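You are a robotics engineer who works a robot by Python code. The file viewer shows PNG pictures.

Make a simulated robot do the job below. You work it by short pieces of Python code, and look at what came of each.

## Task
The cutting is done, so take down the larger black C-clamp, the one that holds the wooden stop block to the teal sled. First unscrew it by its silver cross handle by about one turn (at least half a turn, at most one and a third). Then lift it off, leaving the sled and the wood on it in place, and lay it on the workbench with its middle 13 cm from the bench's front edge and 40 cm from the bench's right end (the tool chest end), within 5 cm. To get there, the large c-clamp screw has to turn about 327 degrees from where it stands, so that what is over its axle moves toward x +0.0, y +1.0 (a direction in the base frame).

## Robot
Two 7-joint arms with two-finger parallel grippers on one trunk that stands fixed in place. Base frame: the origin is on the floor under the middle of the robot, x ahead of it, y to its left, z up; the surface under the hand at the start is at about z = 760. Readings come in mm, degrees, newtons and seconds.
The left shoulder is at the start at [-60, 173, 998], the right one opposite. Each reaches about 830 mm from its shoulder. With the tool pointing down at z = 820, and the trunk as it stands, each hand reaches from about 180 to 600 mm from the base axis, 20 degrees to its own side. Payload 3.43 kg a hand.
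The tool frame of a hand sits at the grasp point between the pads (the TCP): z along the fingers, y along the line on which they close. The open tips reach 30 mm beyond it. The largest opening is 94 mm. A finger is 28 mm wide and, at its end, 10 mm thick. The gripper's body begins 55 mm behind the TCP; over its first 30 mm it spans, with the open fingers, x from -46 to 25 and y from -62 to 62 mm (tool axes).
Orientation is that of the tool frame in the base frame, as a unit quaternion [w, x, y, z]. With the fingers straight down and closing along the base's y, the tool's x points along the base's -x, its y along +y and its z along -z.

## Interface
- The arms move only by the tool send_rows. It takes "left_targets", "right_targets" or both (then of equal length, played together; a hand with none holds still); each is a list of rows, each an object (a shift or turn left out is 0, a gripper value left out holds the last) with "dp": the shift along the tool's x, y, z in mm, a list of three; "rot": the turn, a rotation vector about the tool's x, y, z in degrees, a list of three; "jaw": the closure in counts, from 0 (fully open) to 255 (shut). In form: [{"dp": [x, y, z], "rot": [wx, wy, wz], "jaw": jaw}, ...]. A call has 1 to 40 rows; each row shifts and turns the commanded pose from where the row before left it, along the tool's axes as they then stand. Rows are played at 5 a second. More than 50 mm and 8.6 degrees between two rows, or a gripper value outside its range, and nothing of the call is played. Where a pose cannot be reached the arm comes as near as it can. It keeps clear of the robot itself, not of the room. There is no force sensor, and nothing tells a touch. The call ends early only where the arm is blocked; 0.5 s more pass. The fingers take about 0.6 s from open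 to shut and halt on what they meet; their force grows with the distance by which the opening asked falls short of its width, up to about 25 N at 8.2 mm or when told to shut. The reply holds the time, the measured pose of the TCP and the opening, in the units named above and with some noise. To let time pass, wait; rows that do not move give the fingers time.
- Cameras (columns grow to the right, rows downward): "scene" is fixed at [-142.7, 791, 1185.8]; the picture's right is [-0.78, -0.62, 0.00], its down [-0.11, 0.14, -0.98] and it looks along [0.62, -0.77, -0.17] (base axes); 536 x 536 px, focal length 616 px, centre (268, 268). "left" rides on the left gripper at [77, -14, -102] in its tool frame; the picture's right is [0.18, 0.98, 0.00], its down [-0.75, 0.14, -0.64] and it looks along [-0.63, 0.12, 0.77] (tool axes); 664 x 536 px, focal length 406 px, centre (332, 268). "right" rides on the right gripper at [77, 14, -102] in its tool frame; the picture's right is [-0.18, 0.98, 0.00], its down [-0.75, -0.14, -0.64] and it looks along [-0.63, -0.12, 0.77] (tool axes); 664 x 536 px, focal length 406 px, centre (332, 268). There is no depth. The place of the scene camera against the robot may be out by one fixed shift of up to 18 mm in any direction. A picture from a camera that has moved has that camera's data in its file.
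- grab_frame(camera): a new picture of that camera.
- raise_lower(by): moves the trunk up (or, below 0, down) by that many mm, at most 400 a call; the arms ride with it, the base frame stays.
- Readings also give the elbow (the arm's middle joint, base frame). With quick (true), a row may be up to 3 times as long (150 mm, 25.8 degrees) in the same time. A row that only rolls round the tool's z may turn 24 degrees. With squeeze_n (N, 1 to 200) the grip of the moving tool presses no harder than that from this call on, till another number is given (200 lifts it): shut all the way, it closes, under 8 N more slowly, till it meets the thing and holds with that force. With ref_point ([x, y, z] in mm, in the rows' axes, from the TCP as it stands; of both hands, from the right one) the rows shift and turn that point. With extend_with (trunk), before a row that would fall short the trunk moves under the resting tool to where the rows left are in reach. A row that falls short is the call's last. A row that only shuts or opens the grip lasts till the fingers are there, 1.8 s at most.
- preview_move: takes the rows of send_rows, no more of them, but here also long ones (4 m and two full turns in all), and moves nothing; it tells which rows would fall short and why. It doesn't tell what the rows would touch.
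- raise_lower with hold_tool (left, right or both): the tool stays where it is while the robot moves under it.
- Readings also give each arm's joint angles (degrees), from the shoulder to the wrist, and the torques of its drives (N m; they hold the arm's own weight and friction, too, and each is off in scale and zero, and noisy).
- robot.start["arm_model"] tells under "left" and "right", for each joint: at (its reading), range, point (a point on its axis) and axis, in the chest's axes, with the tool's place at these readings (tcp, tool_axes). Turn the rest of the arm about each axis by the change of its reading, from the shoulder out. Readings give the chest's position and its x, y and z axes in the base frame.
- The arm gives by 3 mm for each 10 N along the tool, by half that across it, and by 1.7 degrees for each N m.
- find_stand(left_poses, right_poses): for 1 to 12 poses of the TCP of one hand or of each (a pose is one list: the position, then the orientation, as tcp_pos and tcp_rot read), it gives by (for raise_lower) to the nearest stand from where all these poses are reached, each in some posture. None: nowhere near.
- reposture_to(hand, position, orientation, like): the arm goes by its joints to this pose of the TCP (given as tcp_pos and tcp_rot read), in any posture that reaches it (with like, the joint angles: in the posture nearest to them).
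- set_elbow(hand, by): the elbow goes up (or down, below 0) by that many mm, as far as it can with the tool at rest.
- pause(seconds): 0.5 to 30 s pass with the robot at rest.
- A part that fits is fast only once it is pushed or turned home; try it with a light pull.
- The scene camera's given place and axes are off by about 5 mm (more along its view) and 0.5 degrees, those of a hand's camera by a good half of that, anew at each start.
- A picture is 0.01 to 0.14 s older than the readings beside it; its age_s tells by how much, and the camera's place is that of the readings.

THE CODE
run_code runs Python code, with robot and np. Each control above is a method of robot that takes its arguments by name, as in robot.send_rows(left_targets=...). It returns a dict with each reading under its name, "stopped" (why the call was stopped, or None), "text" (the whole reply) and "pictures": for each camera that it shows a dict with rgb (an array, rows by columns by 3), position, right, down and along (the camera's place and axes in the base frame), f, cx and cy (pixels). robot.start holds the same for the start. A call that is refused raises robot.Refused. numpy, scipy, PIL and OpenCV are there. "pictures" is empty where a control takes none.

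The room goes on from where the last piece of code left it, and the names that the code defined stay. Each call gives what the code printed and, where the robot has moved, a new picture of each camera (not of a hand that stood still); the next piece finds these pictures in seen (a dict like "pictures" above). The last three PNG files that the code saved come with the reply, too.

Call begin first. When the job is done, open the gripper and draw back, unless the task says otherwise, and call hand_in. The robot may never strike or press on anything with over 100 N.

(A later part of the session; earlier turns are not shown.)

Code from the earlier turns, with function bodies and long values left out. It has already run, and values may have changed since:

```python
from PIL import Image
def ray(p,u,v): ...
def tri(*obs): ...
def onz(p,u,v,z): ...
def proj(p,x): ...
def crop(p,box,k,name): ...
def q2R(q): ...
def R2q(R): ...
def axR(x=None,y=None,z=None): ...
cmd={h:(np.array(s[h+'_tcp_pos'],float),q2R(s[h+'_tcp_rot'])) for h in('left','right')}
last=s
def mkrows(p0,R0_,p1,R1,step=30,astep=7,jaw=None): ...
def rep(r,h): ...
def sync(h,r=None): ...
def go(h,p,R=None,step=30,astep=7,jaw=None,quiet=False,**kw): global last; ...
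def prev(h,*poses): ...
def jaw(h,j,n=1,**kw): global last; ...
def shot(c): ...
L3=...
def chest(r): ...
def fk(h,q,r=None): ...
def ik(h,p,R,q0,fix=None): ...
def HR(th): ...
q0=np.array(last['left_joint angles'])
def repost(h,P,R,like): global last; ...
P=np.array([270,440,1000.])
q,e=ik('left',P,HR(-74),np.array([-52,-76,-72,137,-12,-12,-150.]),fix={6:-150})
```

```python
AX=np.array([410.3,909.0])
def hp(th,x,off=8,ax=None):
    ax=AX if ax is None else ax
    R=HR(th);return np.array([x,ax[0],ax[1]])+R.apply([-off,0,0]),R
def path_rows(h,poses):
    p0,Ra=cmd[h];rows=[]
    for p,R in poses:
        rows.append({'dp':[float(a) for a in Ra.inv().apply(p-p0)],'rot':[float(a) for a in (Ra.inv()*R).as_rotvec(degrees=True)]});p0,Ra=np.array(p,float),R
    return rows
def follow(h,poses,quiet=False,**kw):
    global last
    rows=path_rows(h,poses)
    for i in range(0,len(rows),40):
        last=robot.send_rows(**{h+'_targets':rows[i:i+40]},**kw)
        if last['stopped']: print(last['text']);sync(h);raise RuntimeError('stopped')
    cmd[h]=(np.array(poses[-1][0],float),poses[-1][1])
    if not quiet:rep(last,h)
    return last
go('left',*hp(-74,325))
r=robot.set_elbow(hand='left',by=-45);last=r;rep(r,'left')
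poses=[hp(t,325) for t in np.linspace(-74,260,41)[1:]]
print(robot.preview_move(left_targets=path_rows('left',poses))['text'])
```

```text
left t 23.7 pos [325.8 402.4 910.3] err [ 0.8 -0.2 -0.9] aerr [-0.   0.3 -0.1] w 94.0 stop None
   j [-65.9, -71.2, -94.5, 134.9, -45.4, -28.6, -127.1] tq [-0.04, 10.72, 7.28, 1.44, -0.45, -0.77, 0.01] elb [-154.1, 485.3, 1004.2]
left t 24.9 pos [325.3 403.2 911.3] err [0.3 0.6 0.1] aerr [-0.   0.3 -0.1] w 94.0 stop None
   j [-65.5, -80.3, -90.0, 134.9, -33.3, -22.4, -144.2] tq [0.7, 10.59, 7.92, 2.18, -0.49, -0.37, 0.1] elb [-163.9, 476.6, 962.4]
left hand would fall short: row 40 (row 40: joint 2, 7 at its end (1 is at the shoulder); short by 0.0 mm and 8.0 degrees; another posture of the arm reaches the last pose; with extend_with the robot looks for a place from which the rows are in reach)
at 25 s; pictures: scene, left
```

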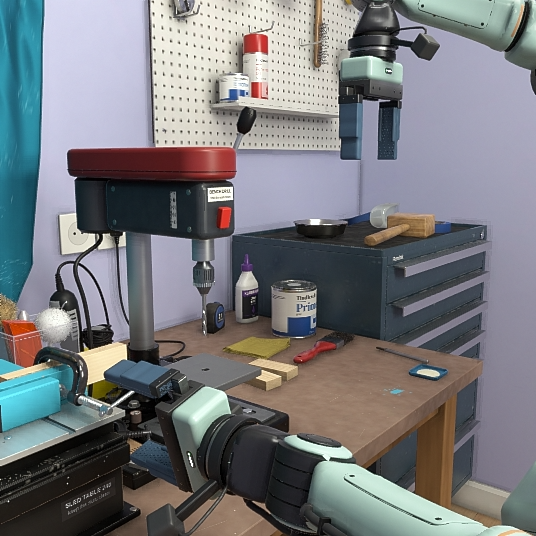

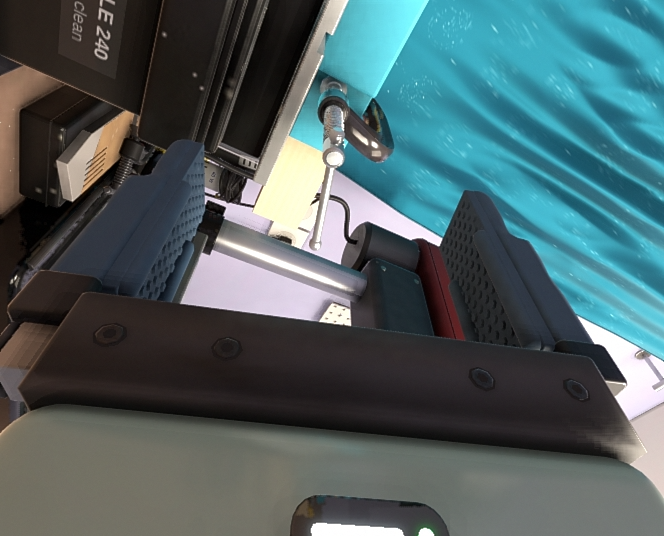

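```python
def shotp(c):
    r=robot.grab_frame(camera=c);p=r['pictures'][c]
    if c+'_tcp_pos' in r: p['tcp']=np.array(r[c+'_tcp_pos']);p['R']=q2R(r[c+'_tcp_rot'])
    return p
V={}
V[-74]=shotp('left');th=-74
for t2 in(16,106,196):
    follow('left',[hp(t,325) for t in np.linspace(th,t2,12)[1:]]);th=t2
    robot.pause(seconds=0.5);V[t2]=shotp('left')
W=Image.new('RGB',(1200,1200))
for i,(t,p) in enumerate(V.items()):
    W.paste(Image.fromarray(p['rgb']).crop((270,70,390,190)).resize((600,600),Image.LANCZOS),((i%2)*600,(i//2)*600))
    print(t,proj(p,[376.6,410.3,909]),proj(p,[429.5,410.8,909.3]),p.get('tcp'))
W.save('a.png')
W=Image.new('RGB',(1328,660))
for i,(t,p) in enumerate(V.items()):
    W.paste(Image.fromarray(p['rgb'][:330]),((i%2)*664,(i//2)*330))
W.save('b.png')
```

```text
left t 27.6 pos [324.2 412.4 917.2] err [-0.8 -0.1  0.5] aerr [0.1 0.  0. ] w 94.0 stop None
   j [-64.8, -71.3, -93.2, 133.9, -46.8, -26.9, -34.9] tq [0.41, 10.57, 7.65, 1.53, -0.39, -0.81, 0.11] elb [-155.4, 482.1, 1008.5]
left t 30.9 pos [325.1 416.4 906.5] err [ 0.1 -1.6 -0.3] aerr [0.  0.2 0.1] w 94.0 stop None
   j [-65.2, -72.1, -94.6, 132.5, -50.0, -26.3, 57.1] tq [0.36, 10.91, 7.94, 1.69, -0.4, -0.86, 0.06] elb [-157.3, 485.9, 1002.8]
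left t 34.0 pos [324.4 408.8 902.3] err [-0.6  0.7  1. ] aerr [0.2 0.1 0.1] w 94.0 stop None
   j [-65.8, -74.3, -94.8, 133.6, -46.8, -26.4, 141.7] tq [0.9, 9.9, 7.87, 2.08, -0.44, -0.58, 0.08] elb [-160.4, 485.6, 987.7]
-74 [333.2 158.6] [334.3 112.4] None
16 [337.7 154.9] [337.2 111.2] None
106 [335.8 159.5] [333.7 114.1] None
196 [334.9 159.4] [333.8 112.4] None
at 35 s; pictures: scene, left, a.png, b.png
```

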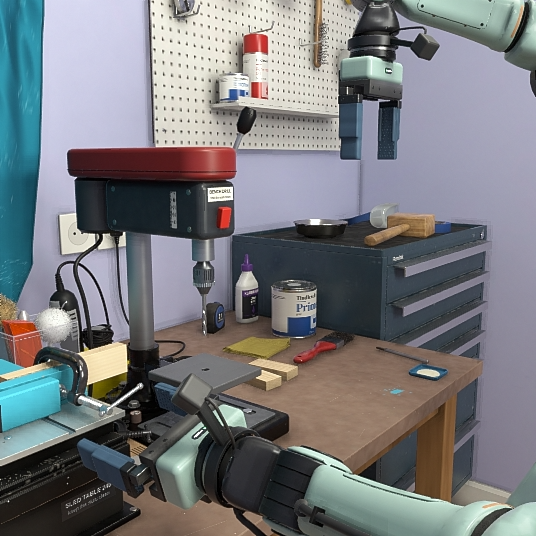

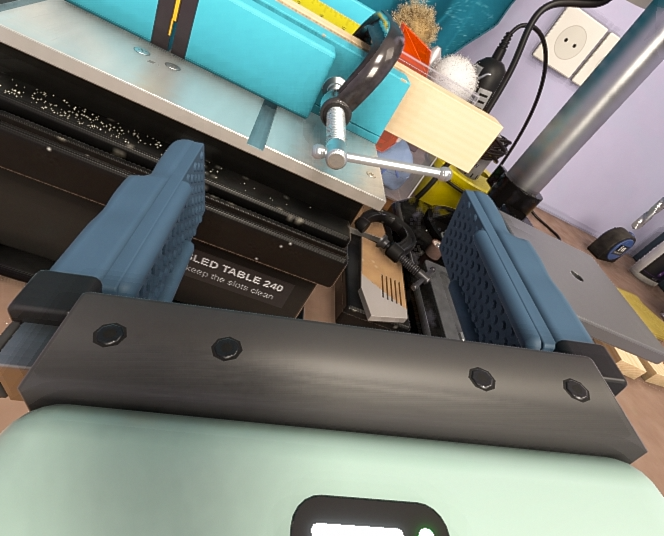

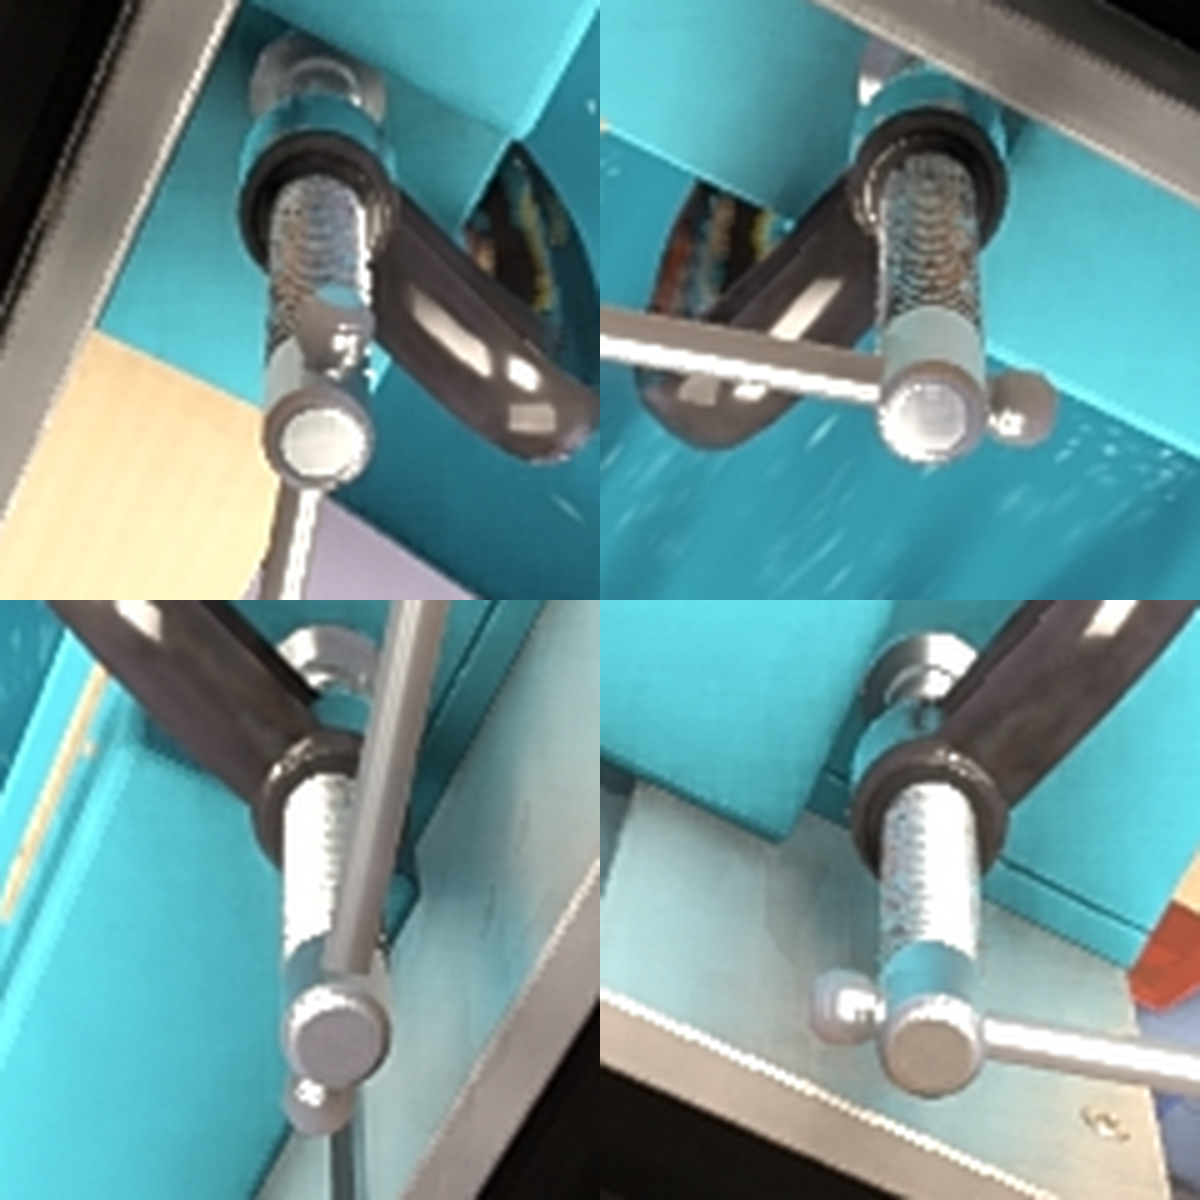

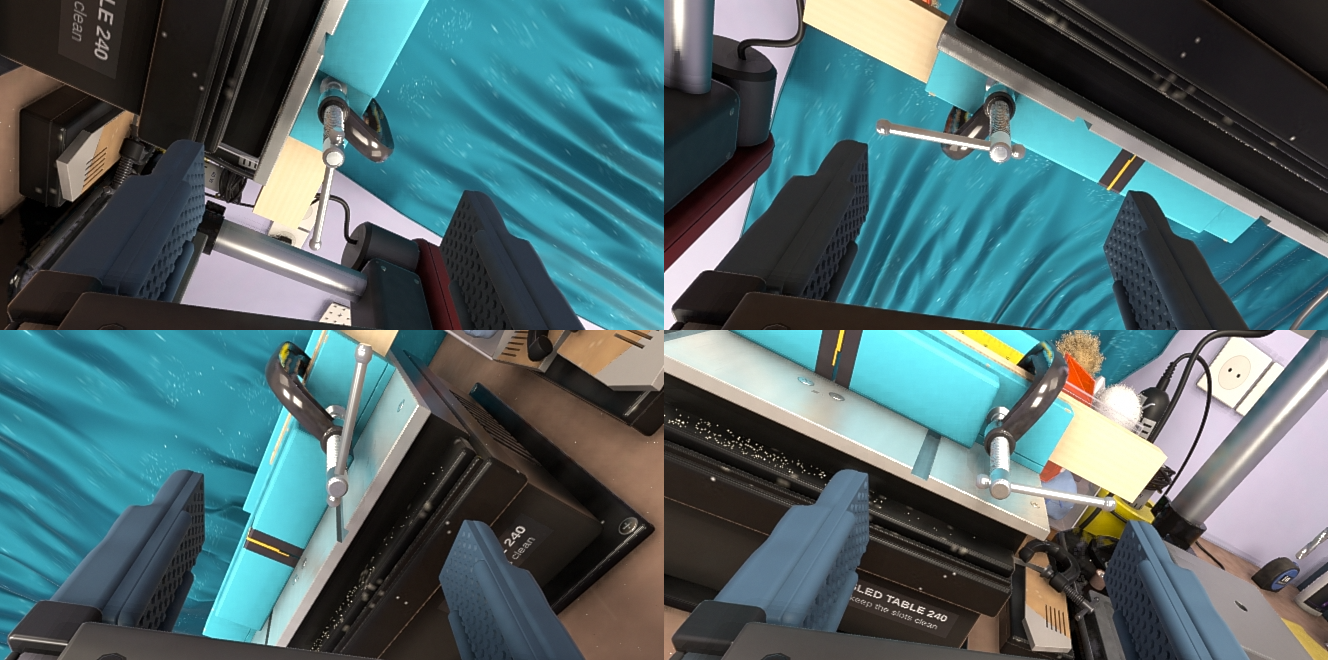

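```python
print('hub',tri((V[-74],334.4,158.4),(V[16],336,153.6),(V[106],337.6,158.4),(V[196],336.4,160)))
print('nut',tri((V[-74],333.6,111.6),(V[16],335.6,108),(V[106],335.6,113),(V[196],336,114)))
print('long',tri((V[-74],315,245),(V[16],220,127),(V[106],363,21),(V[196],446,174)))
print('short',tri((V[-74],337.2,136.4),(V[16],354,152),(V[106],334,170),(V[196],319.4,151.6)))
print('block bot',tri((V[-74],253,212),(V[16],141,32),(V[196],471,173),(L3,147,107)))
print('block top',tri((V[16],261,85),(V[196],503,127),(L3,139,160)))
follow('left',[hp(t,325) for t in np.linspace(196,-74,34)[1:]])
jaw('left',150,2)
```

```text
hub (array([377. , 409.8, 909. ]), [0.8, 0.3, 0.5, 0.2])
nut (array([430.7, 409.9, 908.7]), [0.8, 0.4, 0.4, 0.7])
long (array([382. , 363.7, 922.1]), [0.3, 0.4, 0.1, 0.4])
short (array([381.7, 416.9, 906.9]), [0.6, 0.1, 0.5, 0.4])
block bot (array([449.6, 315.3, 909.6]), [16.8, 14.5, 2.1, 5.0])
block top (array([428.8, 342.4, 937.7]), [36.8, 12.2, 25.3])
left t 41.7 pos [326.4 402.1 910.5] err [ 1.4 -0.5 -0.7] aerr [ 0.  -0.  -0.1] w 94.0 stop None
   j [-82.0, -35.4, -125.2, 134.7, -58.3, -62.2, -91.8] tq [-0.84, 10.35, 4.5, -0.31, -0.47, -1.2, 0.02] elb [-34.2, 448.8, 1160.0]
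left t 42.7 pos [326.3 402.  910.5] err [ 1.3 -0.6 -0.7] aerr [ 0.  -0.  -0.1] w 38.9 stop None
   j [-82.1, -35.4, -125.3, 134.7, -58.3, -62.3, -91.9] tq [-0.36, 10.85, 4.75, -0.42, -0.4, -1.11, 0.05] elb [-35.8, 450.8, 1161.6]
at 43 s; pictures: scene, left
```

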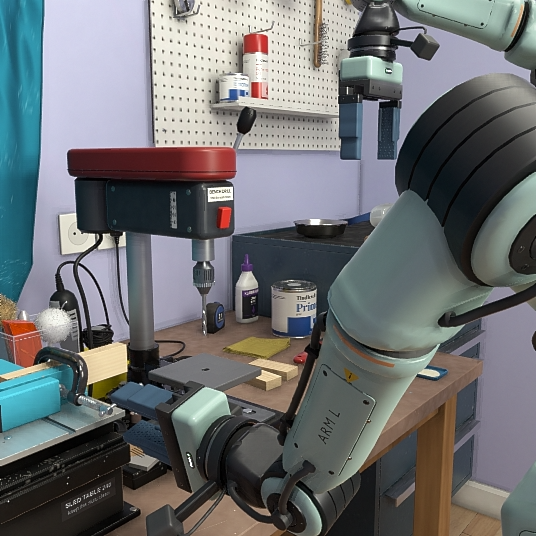

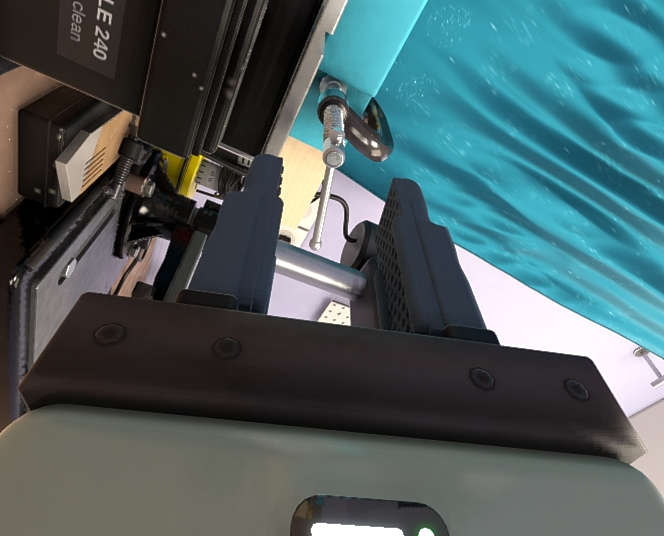

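```python
print('block bot',tri((V[196],471,173),(L3,147,107)))
print('block top',tri((V[196],503,127),(L3,139,160)))
AX=np.array([409.9,908.9])
r=robot.set_elbow(hand='left',by=-170);last=r;rep(r,'left')
p=shotp('left');tp=np.array(last['left_tcp_pos']);R=q2R(last['left_tcp_rot'])
for a in(14,-14):
    for b in(19.5,-19.5): print(a,b,proj(p,tp+R.apply([a,b,30])))
go('left',*hp(-74,345),step=10)
p=shotp('left');crop(p,(230,100,450,300),4,'a.png')
```

```text
block bot (array([477.3, 301.8, 901. ]), [1.7, 1.7])
block top (array([488. , 298.5, 934.2]), [2.1, 2.1])
left t 44.6 pos [326.3 402.  910.5] err [ 1.3 -0.6 -0.7] aerr [ 0.1 -0.  -0.1] w 38.9 stop None
   j [-65.8, -73.3, -93.7, 134.8, -44.0, -27.3, -130.0] tq [0.31, 10.61, 7.55, 1.92, -0.58, -0.69, 0.08] elb [-157.1, 483.8, 994.1]
14 19.5 [386.4 176.9]
14 -19.5 [278.7 158.3]
-14 19.5 [367.8 238.9]
-14 -19.5 [271.5 224.1]
left t 45.8 pos [345.8 401.3 909.9] err [ 0.8 -0.9 -1.2] aerr [ 0.1 -0.1 -0.1] w 38.9 stop None
   j [-70.2, -70.5, -95.4, 132.2, -43.7, -29.9, -128.1] tq [-0.2, 10.98, 7.52, 1.3, -0.54, -0.75, 0.01] elb [-128.9, 491.6, 1005.9]
at 46 s; pictures: scene, left, a.png
```

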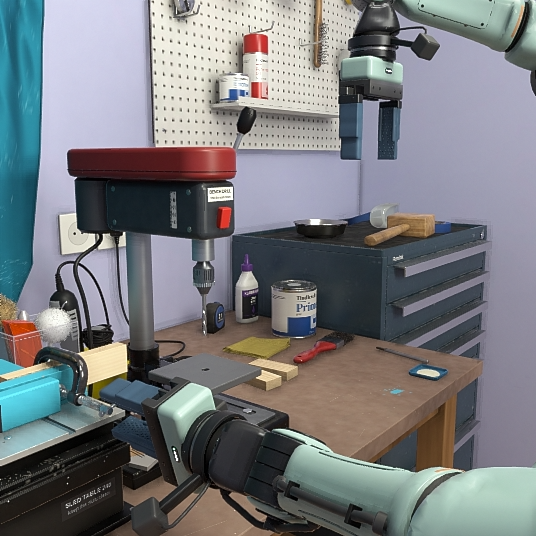

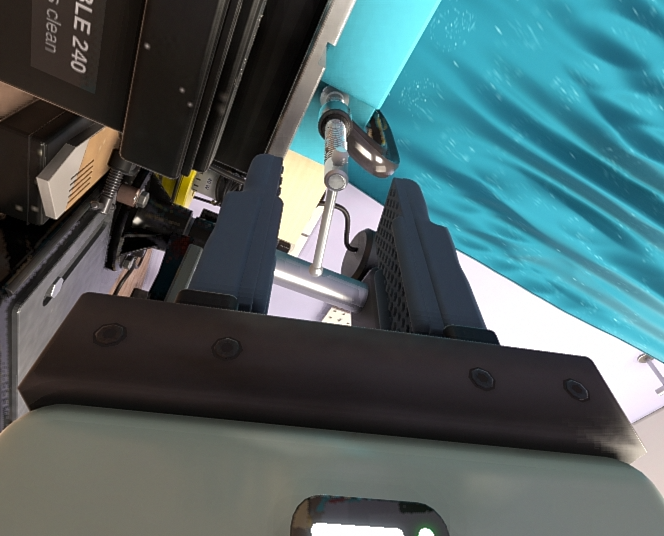

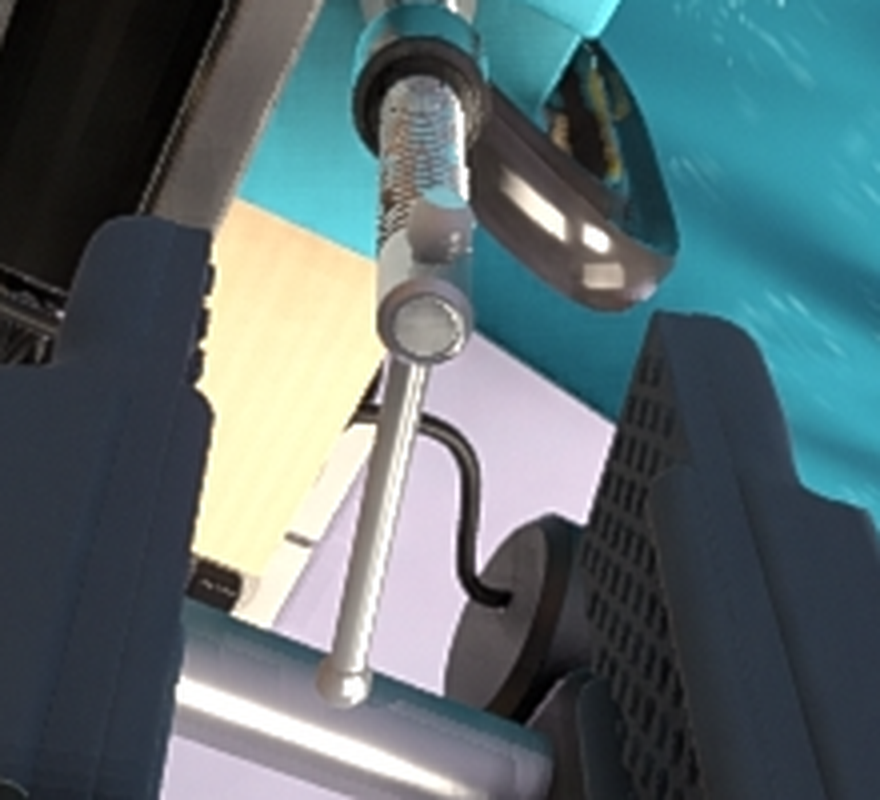

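```python
np.set_printoptions(precision=2,suppress=True)
for i in range(3):
    r=robot.pause(seconds=0.5);last=r;p=shotp('left')
    tp=np.array(r['left_tcp_pos']);R=q2R(r['left_tcp_rot'])
    print(tp,R.inv().apply(p['position']-tp),R.inv().apply(p['right']),R.inv().apply(p['along']),'hub in tool',R.inv().apply(np.array([377,409.8,909])-tp),proj(p,[377,409.8,909]))
print(cmd['left'][0])
print(robot.grab_frame(camera='left')['text'])
```

```text
[346.3 401.4 909.5] [  77.9   -12.57 -101.85] [ 0.19  0.98 -0.  ] [-0.63  0.12  0.77] hub in tool [ 8.28  1.82 30.68] [335.3  184.11]
[346.3 401.3 909.5] [  77.99  -12.54 -101.85] [ 0.19  0.98 -0.  ] [-0.63  0.12  0.77] hub in tool [ 8.37  1.85 30.68] [335.26 184.09]
[346.2 401.3 909.5] [  77.96  -12.44 -101.75] [ 0.19  0.98 -0.  ] [-0.63  0.12  0.77] hub in tool [ 8.37  1.85 30.78] [335.03 183.94]
[345.   402.21 911.11]
taken
at 47 s; pictures: scene
```

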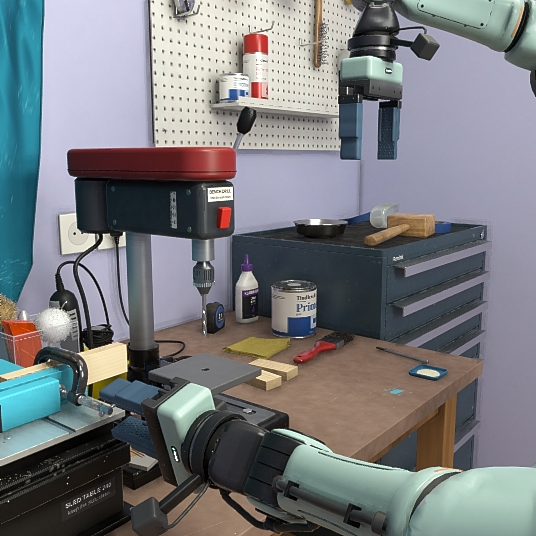

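```python
np.set_printoptions(precision=1,suppress=True)
go('left',*hp(-74,360),step=6)
jaw('left',215,2)
jaw('left',255,3)
p=shotp('left');crop(p,(230,80,450,300),4,'a.png')
crop(shot('scene'),(0,320,200,490),5,'b.png')
```

```text
left t 48.5 pos [359.6 403.1 910.6] err [-0.4  0.9 -0.5] aerr [0.1 0.  0. ] w 38.9 stop None
   j [-73.0, -69.6, -96.0, 130.3, -42.4, -30.6, -128.2] tq [-0.33, 11.28, 7.52, 1.69, -0.51, -0.76, -0.01] elb [-113.3, 493.4, 1004.0]
left t 49.2 pos [359.7 403.1 910.6] err [-0.3  0.9 -0.5] aerr [0.1 0.  0. ] w 14.8 stop None
   j [-73.0, -69.6, -96.0, 130.3, -42.4, -30.6, -128.2] tq [0.13, 10.83, 7.82, 1.38, -0.57, -0.66, 0.02] elb [-113.3, 493.4, 1004.0]
left t 50.2 pos [359.6 403.1 910.5] err [-0.4  0.9 -0.6] aerr [0.1 0.  0. ] w 8.5 stop None
   j [-73.0, -69.6, -96.0, 130.3, -42.4, -30.7, -128.2] tq [0.08, 10.93, 8.05, 1.43, -0.6, -0.74, 0.04] elb [-113.3, 493.4, 1004.0]
at 50 s; pictures: scene, left, a.png, b.png
```

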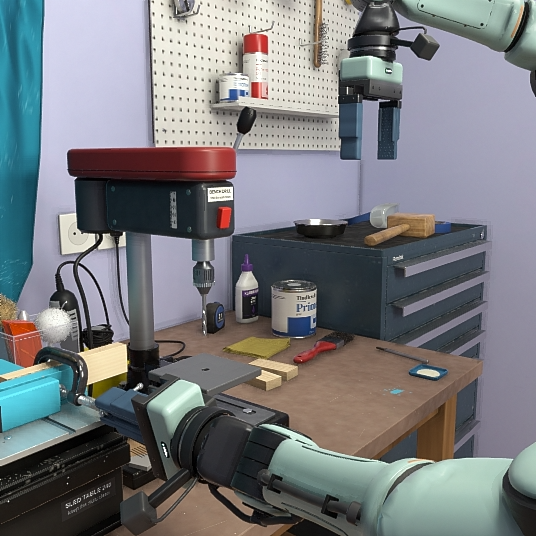

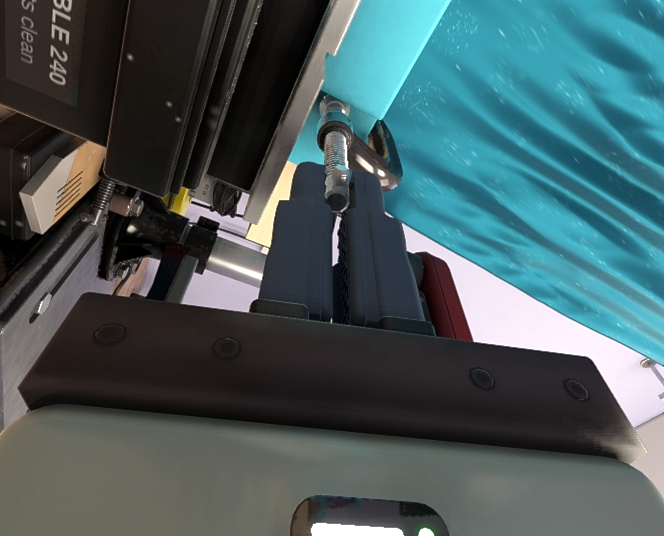

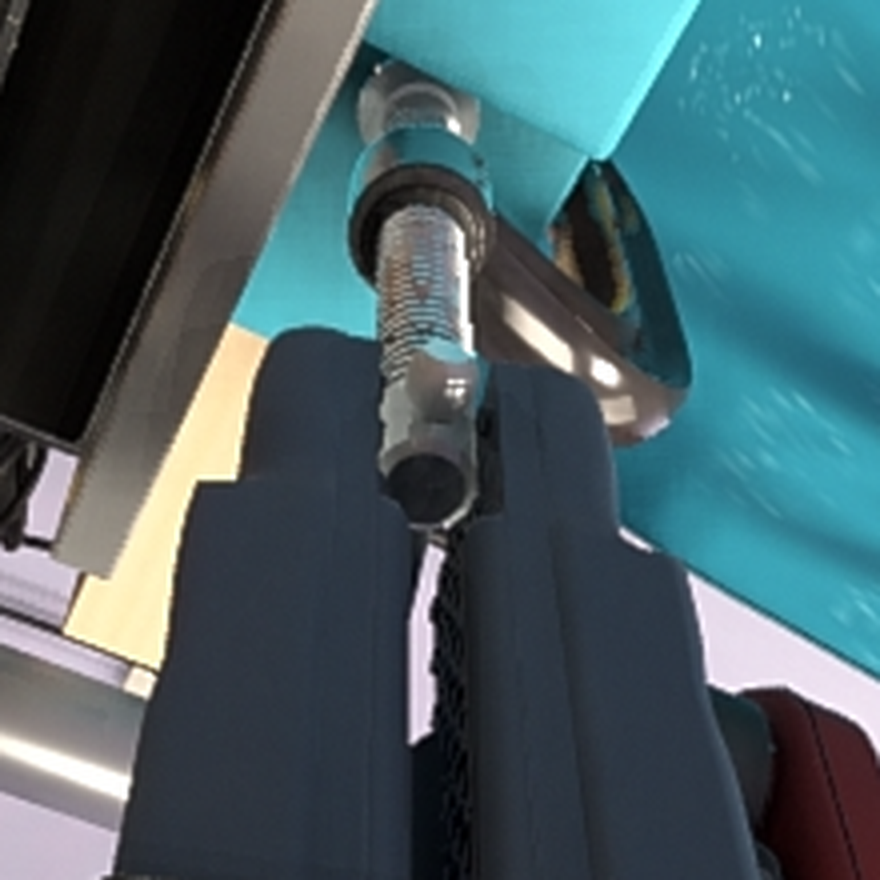

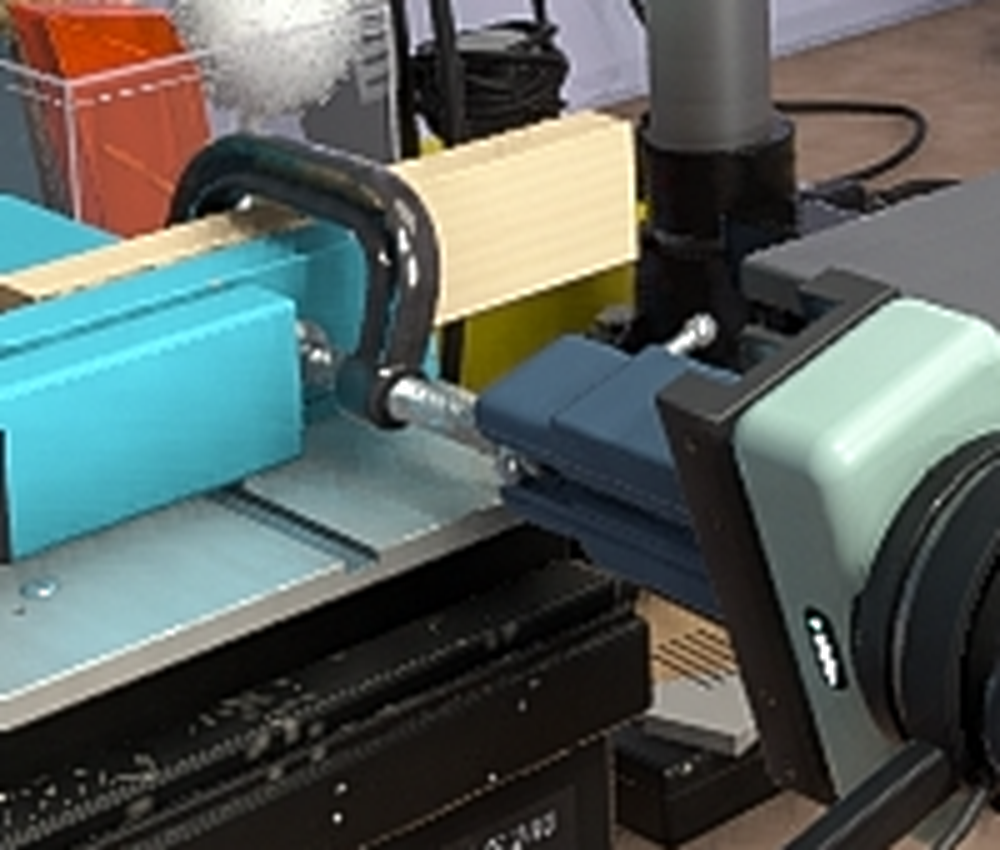

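```python
TH=-74
def xs(t): return 360-1.0*(t+74)/327
def turn(t2,d=5):
    global TH
    n=int(np.ceil(abs(t2-TH)/d))
    follow('left',[hp(t,xs(t)) for t in np.linspace(TH,t2,n+1)[1:]]);TH=t2
def looks():
    p=shotp('left');crop(p,(220,20,460,260),4,'a.png')
    q=shot('scene');crop(q,(0,320,200,490),5,'b.png');return p,q
turn(-29,4);_=looks()
```

```text
left t 53.2 pos [360.  405.9 914.4] err [ 0.1 -0.1 -1.5] aerr [ 0.1  0.3 -0. ] w 8.5 stop None
   j [-72.1, -71.3, -94.0, 130.3, -39.3, -28.6, -86.9] tq [-0.39, 11.38, 9.46, 1.37, -0.75, -0.94, 0.14] elb [-123.4, 491.8, 996.7]
at 53 s; pictures: scene, left, a.png, b.png
```

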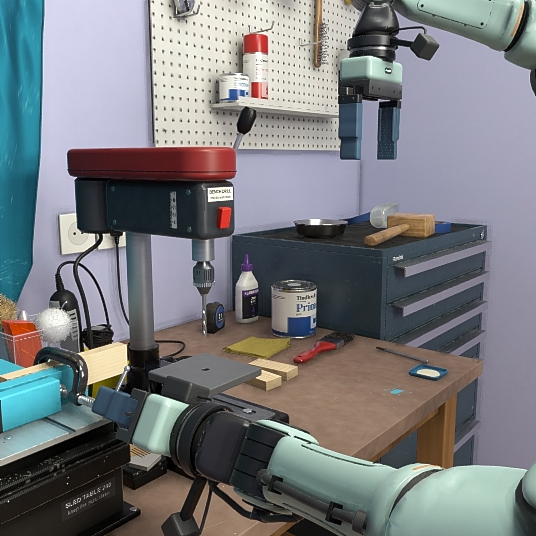

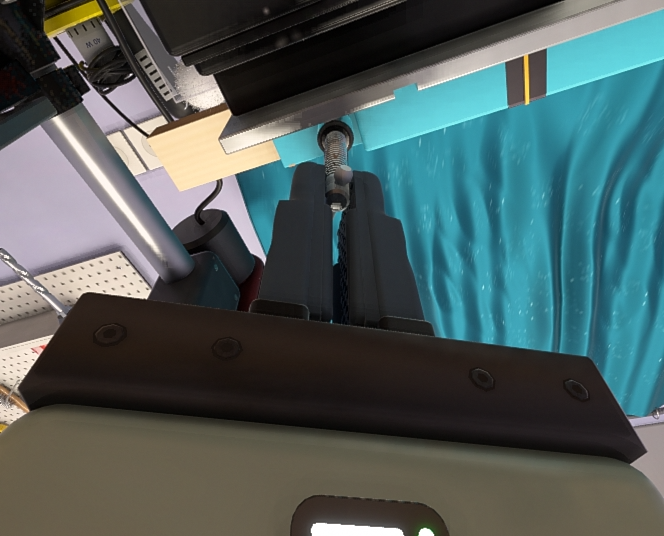

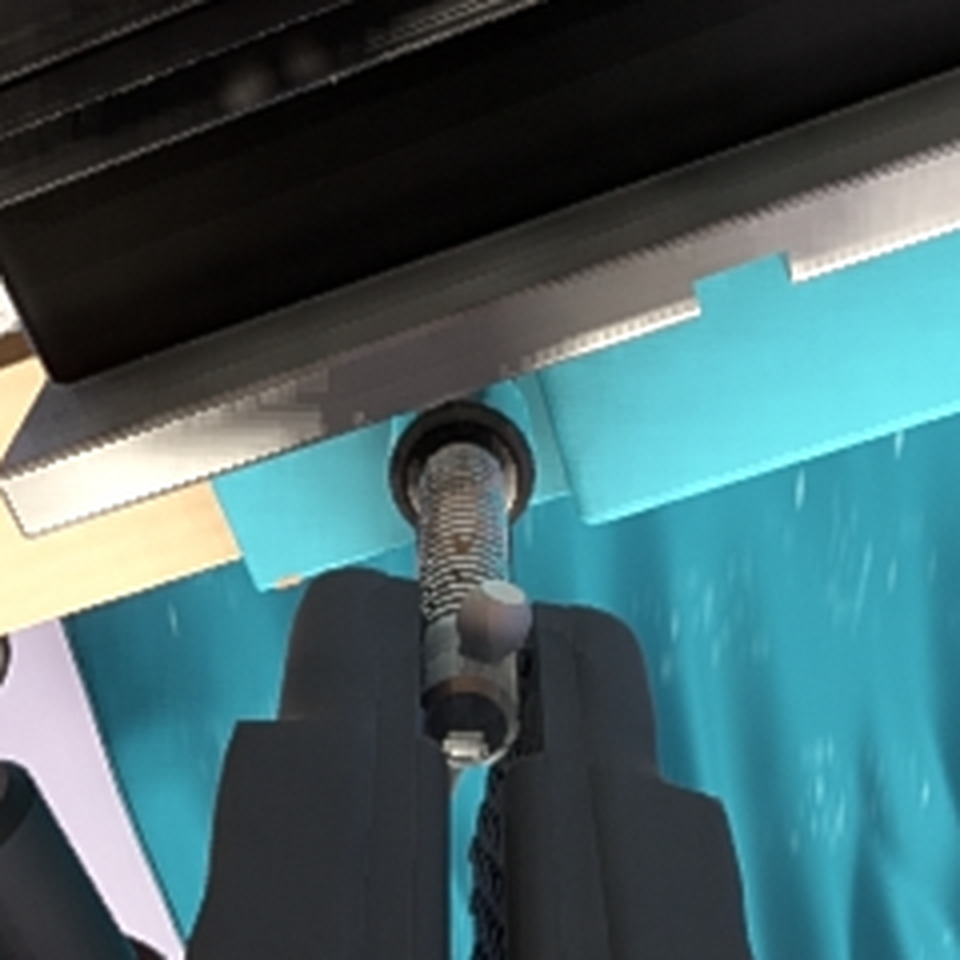

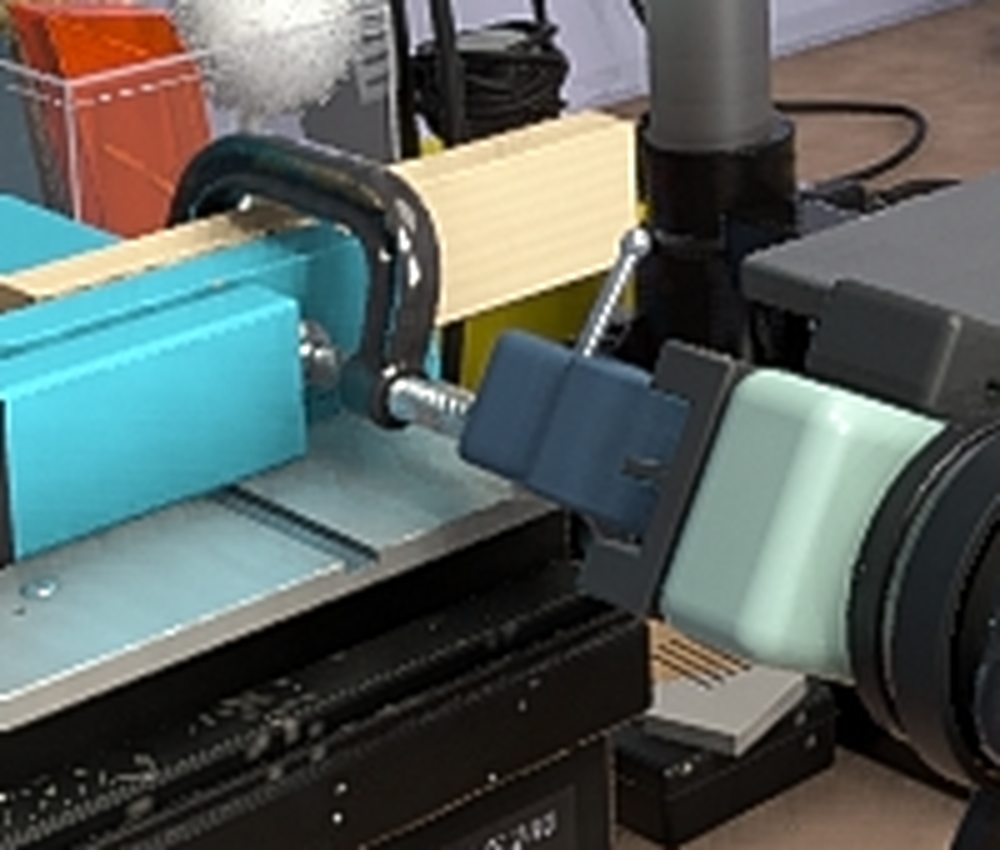

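```python
turn(61,5);_=looks()
```

```text
left t 57.3 pos [359.  417.2 913.1] err [-0.6  0.3  0.3] aerr [ 0.3 -0.  -0.1] w 8.5 stop None
   j [-71.7, -71.5, -94.0, 128.2, -43.3, -26.8, 7.0] tq [-0.34, 11.5, 8.18, 1.48, -0.43, -0.9, 0.16] elb [-123.5, 489.6, 999.6]
at 57 s; pictures: scene, left, a.png, b.png
```

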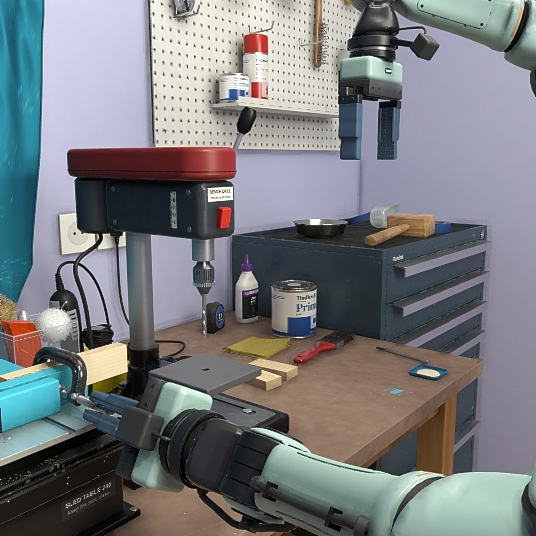

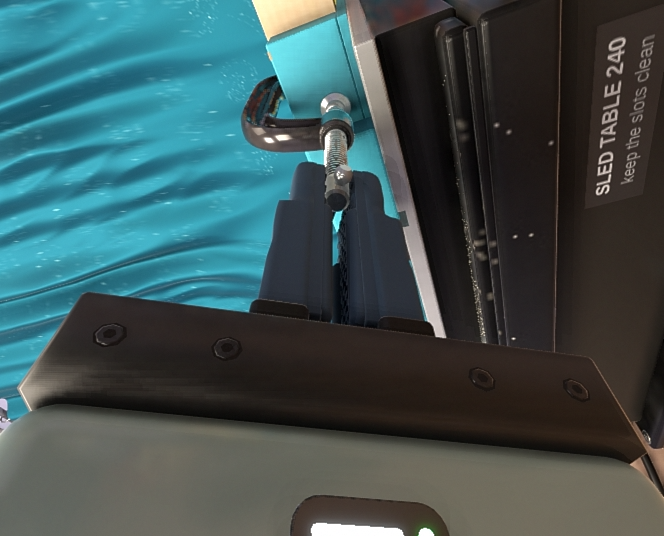

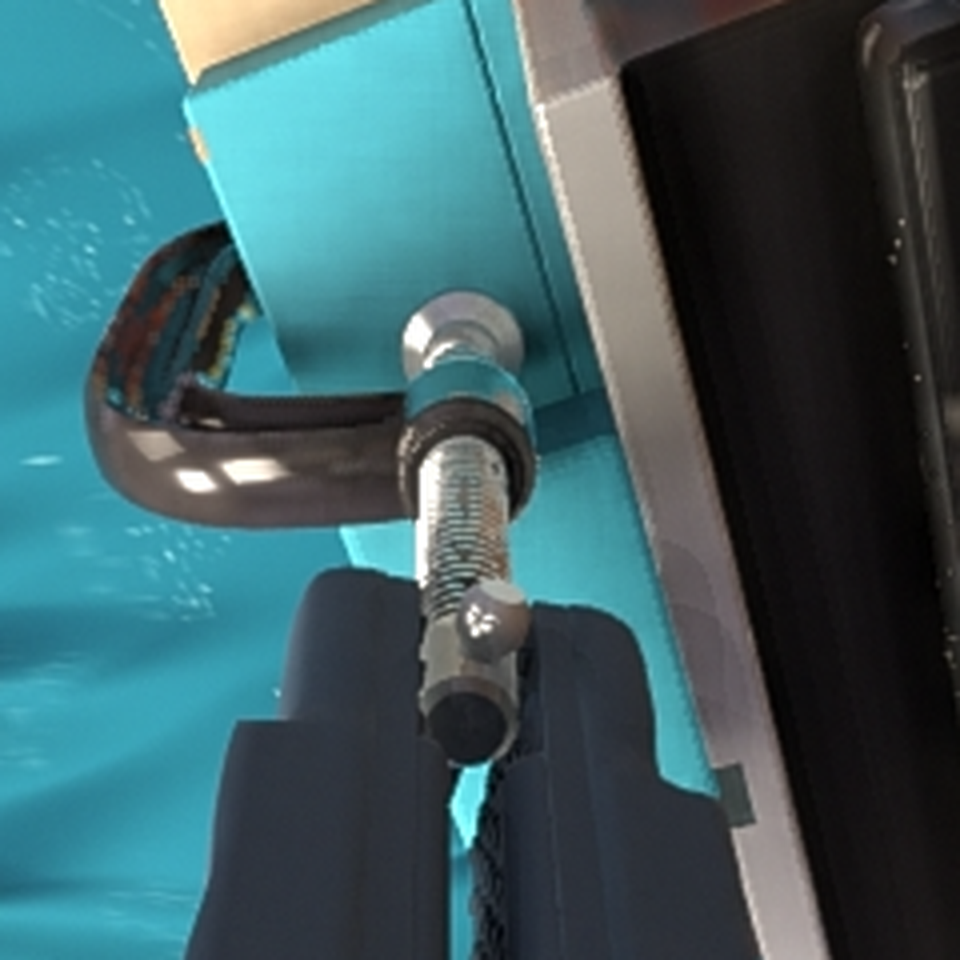

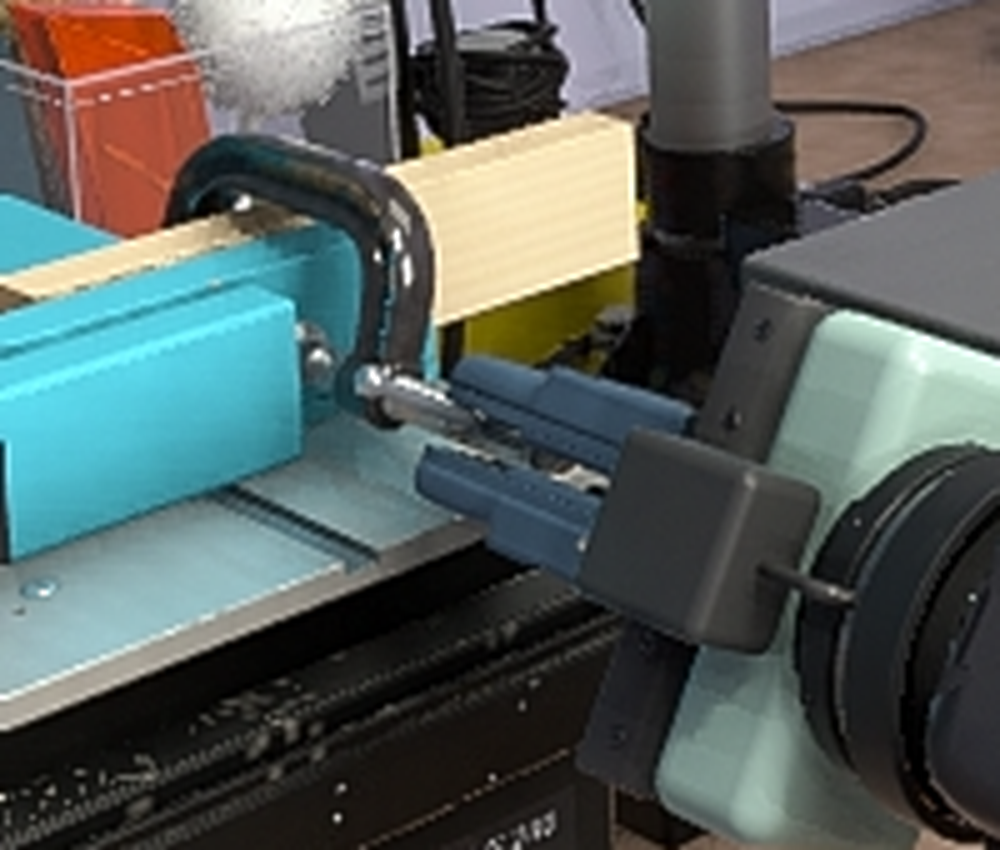

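```python
def xs(t): return 360-1.0*(t+74)/327-max(0,(t-61))/192*0.8
turn(151,5);Pa,Sa=looks()
```

```text
left t 61.5 pos [360.8 414.  901.8] err [ 1.9  0.2 -0.1] aerr [ 0.3 -0.1 -0.1] w 8.5 stop None
   j [-72.7, -72.1, -96.6, 127.9, -46.4, -28.2, 98.5] tq [0.69, 11.57, 8.05, 2.2, -0.52, -0.84, 0.02] elb [-115.9, 490.3, 993.8]
at 62 s; pictures: scene, left, a.png, b.png
```

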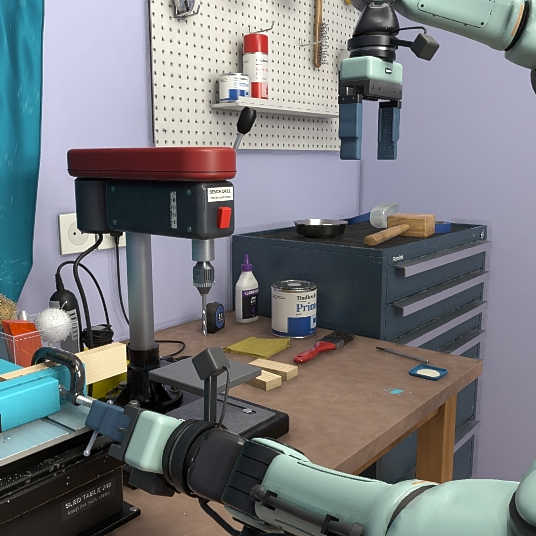

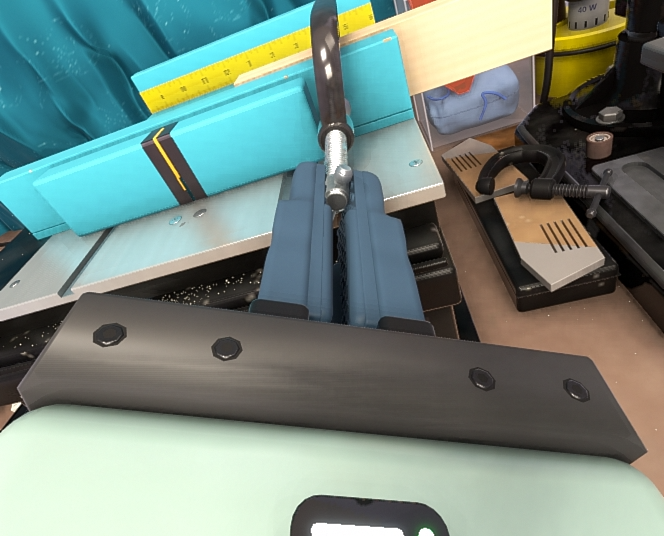

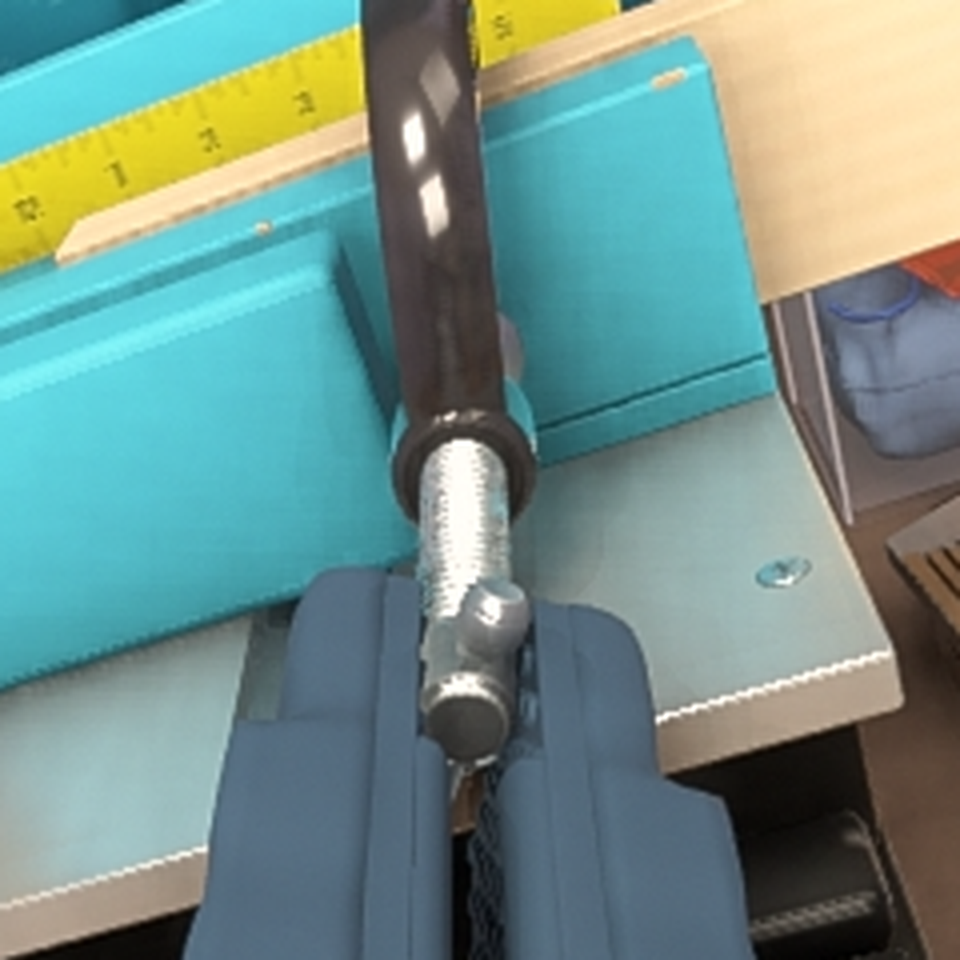

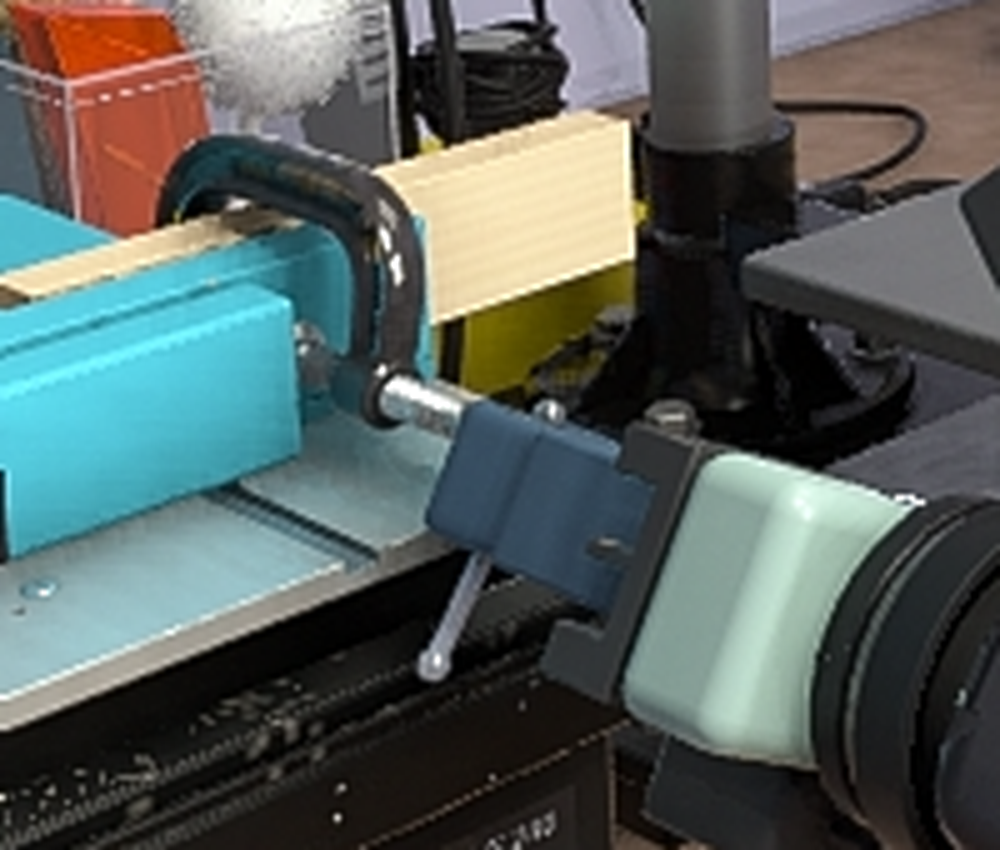

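```python
def xs(t): return 358.85-(t-151)/102*1.3
poses=[hp(t,xs(t)) for t in np.linspace(151,263,29)[1:]]
print(robot.preview_move(left_targets=path_rows('left',poses))['text'])
turn(215,4);Pa,Sa=looks()
```

```text
left hand would fall short: row 27 (row 27: joint 2, 7 at its end (1 is at the shoulder); short by 0.0 mm and 4.0 degrees; another posture of the arm reaches the last pose; with extend_with the robot looks for a place from which the rows are in reach)
left t 65.5 pos [359.7 404.  902.1] err [ 1.7 -1.3 -0.2] aerr [ 0.1  0.1 -0. ] w 8.5 stop None
   j [-72.4, -78.2, -92.2, 129.6, -34.9, -24.9, 147.7] tq [-0.05, 10.77, 7.96, 2.85, -0.63, -0.45, -0.05] elb [-127.0, 485.2, 961.8]
at 66 s; pictures: scene, left, a.png, b.png
```

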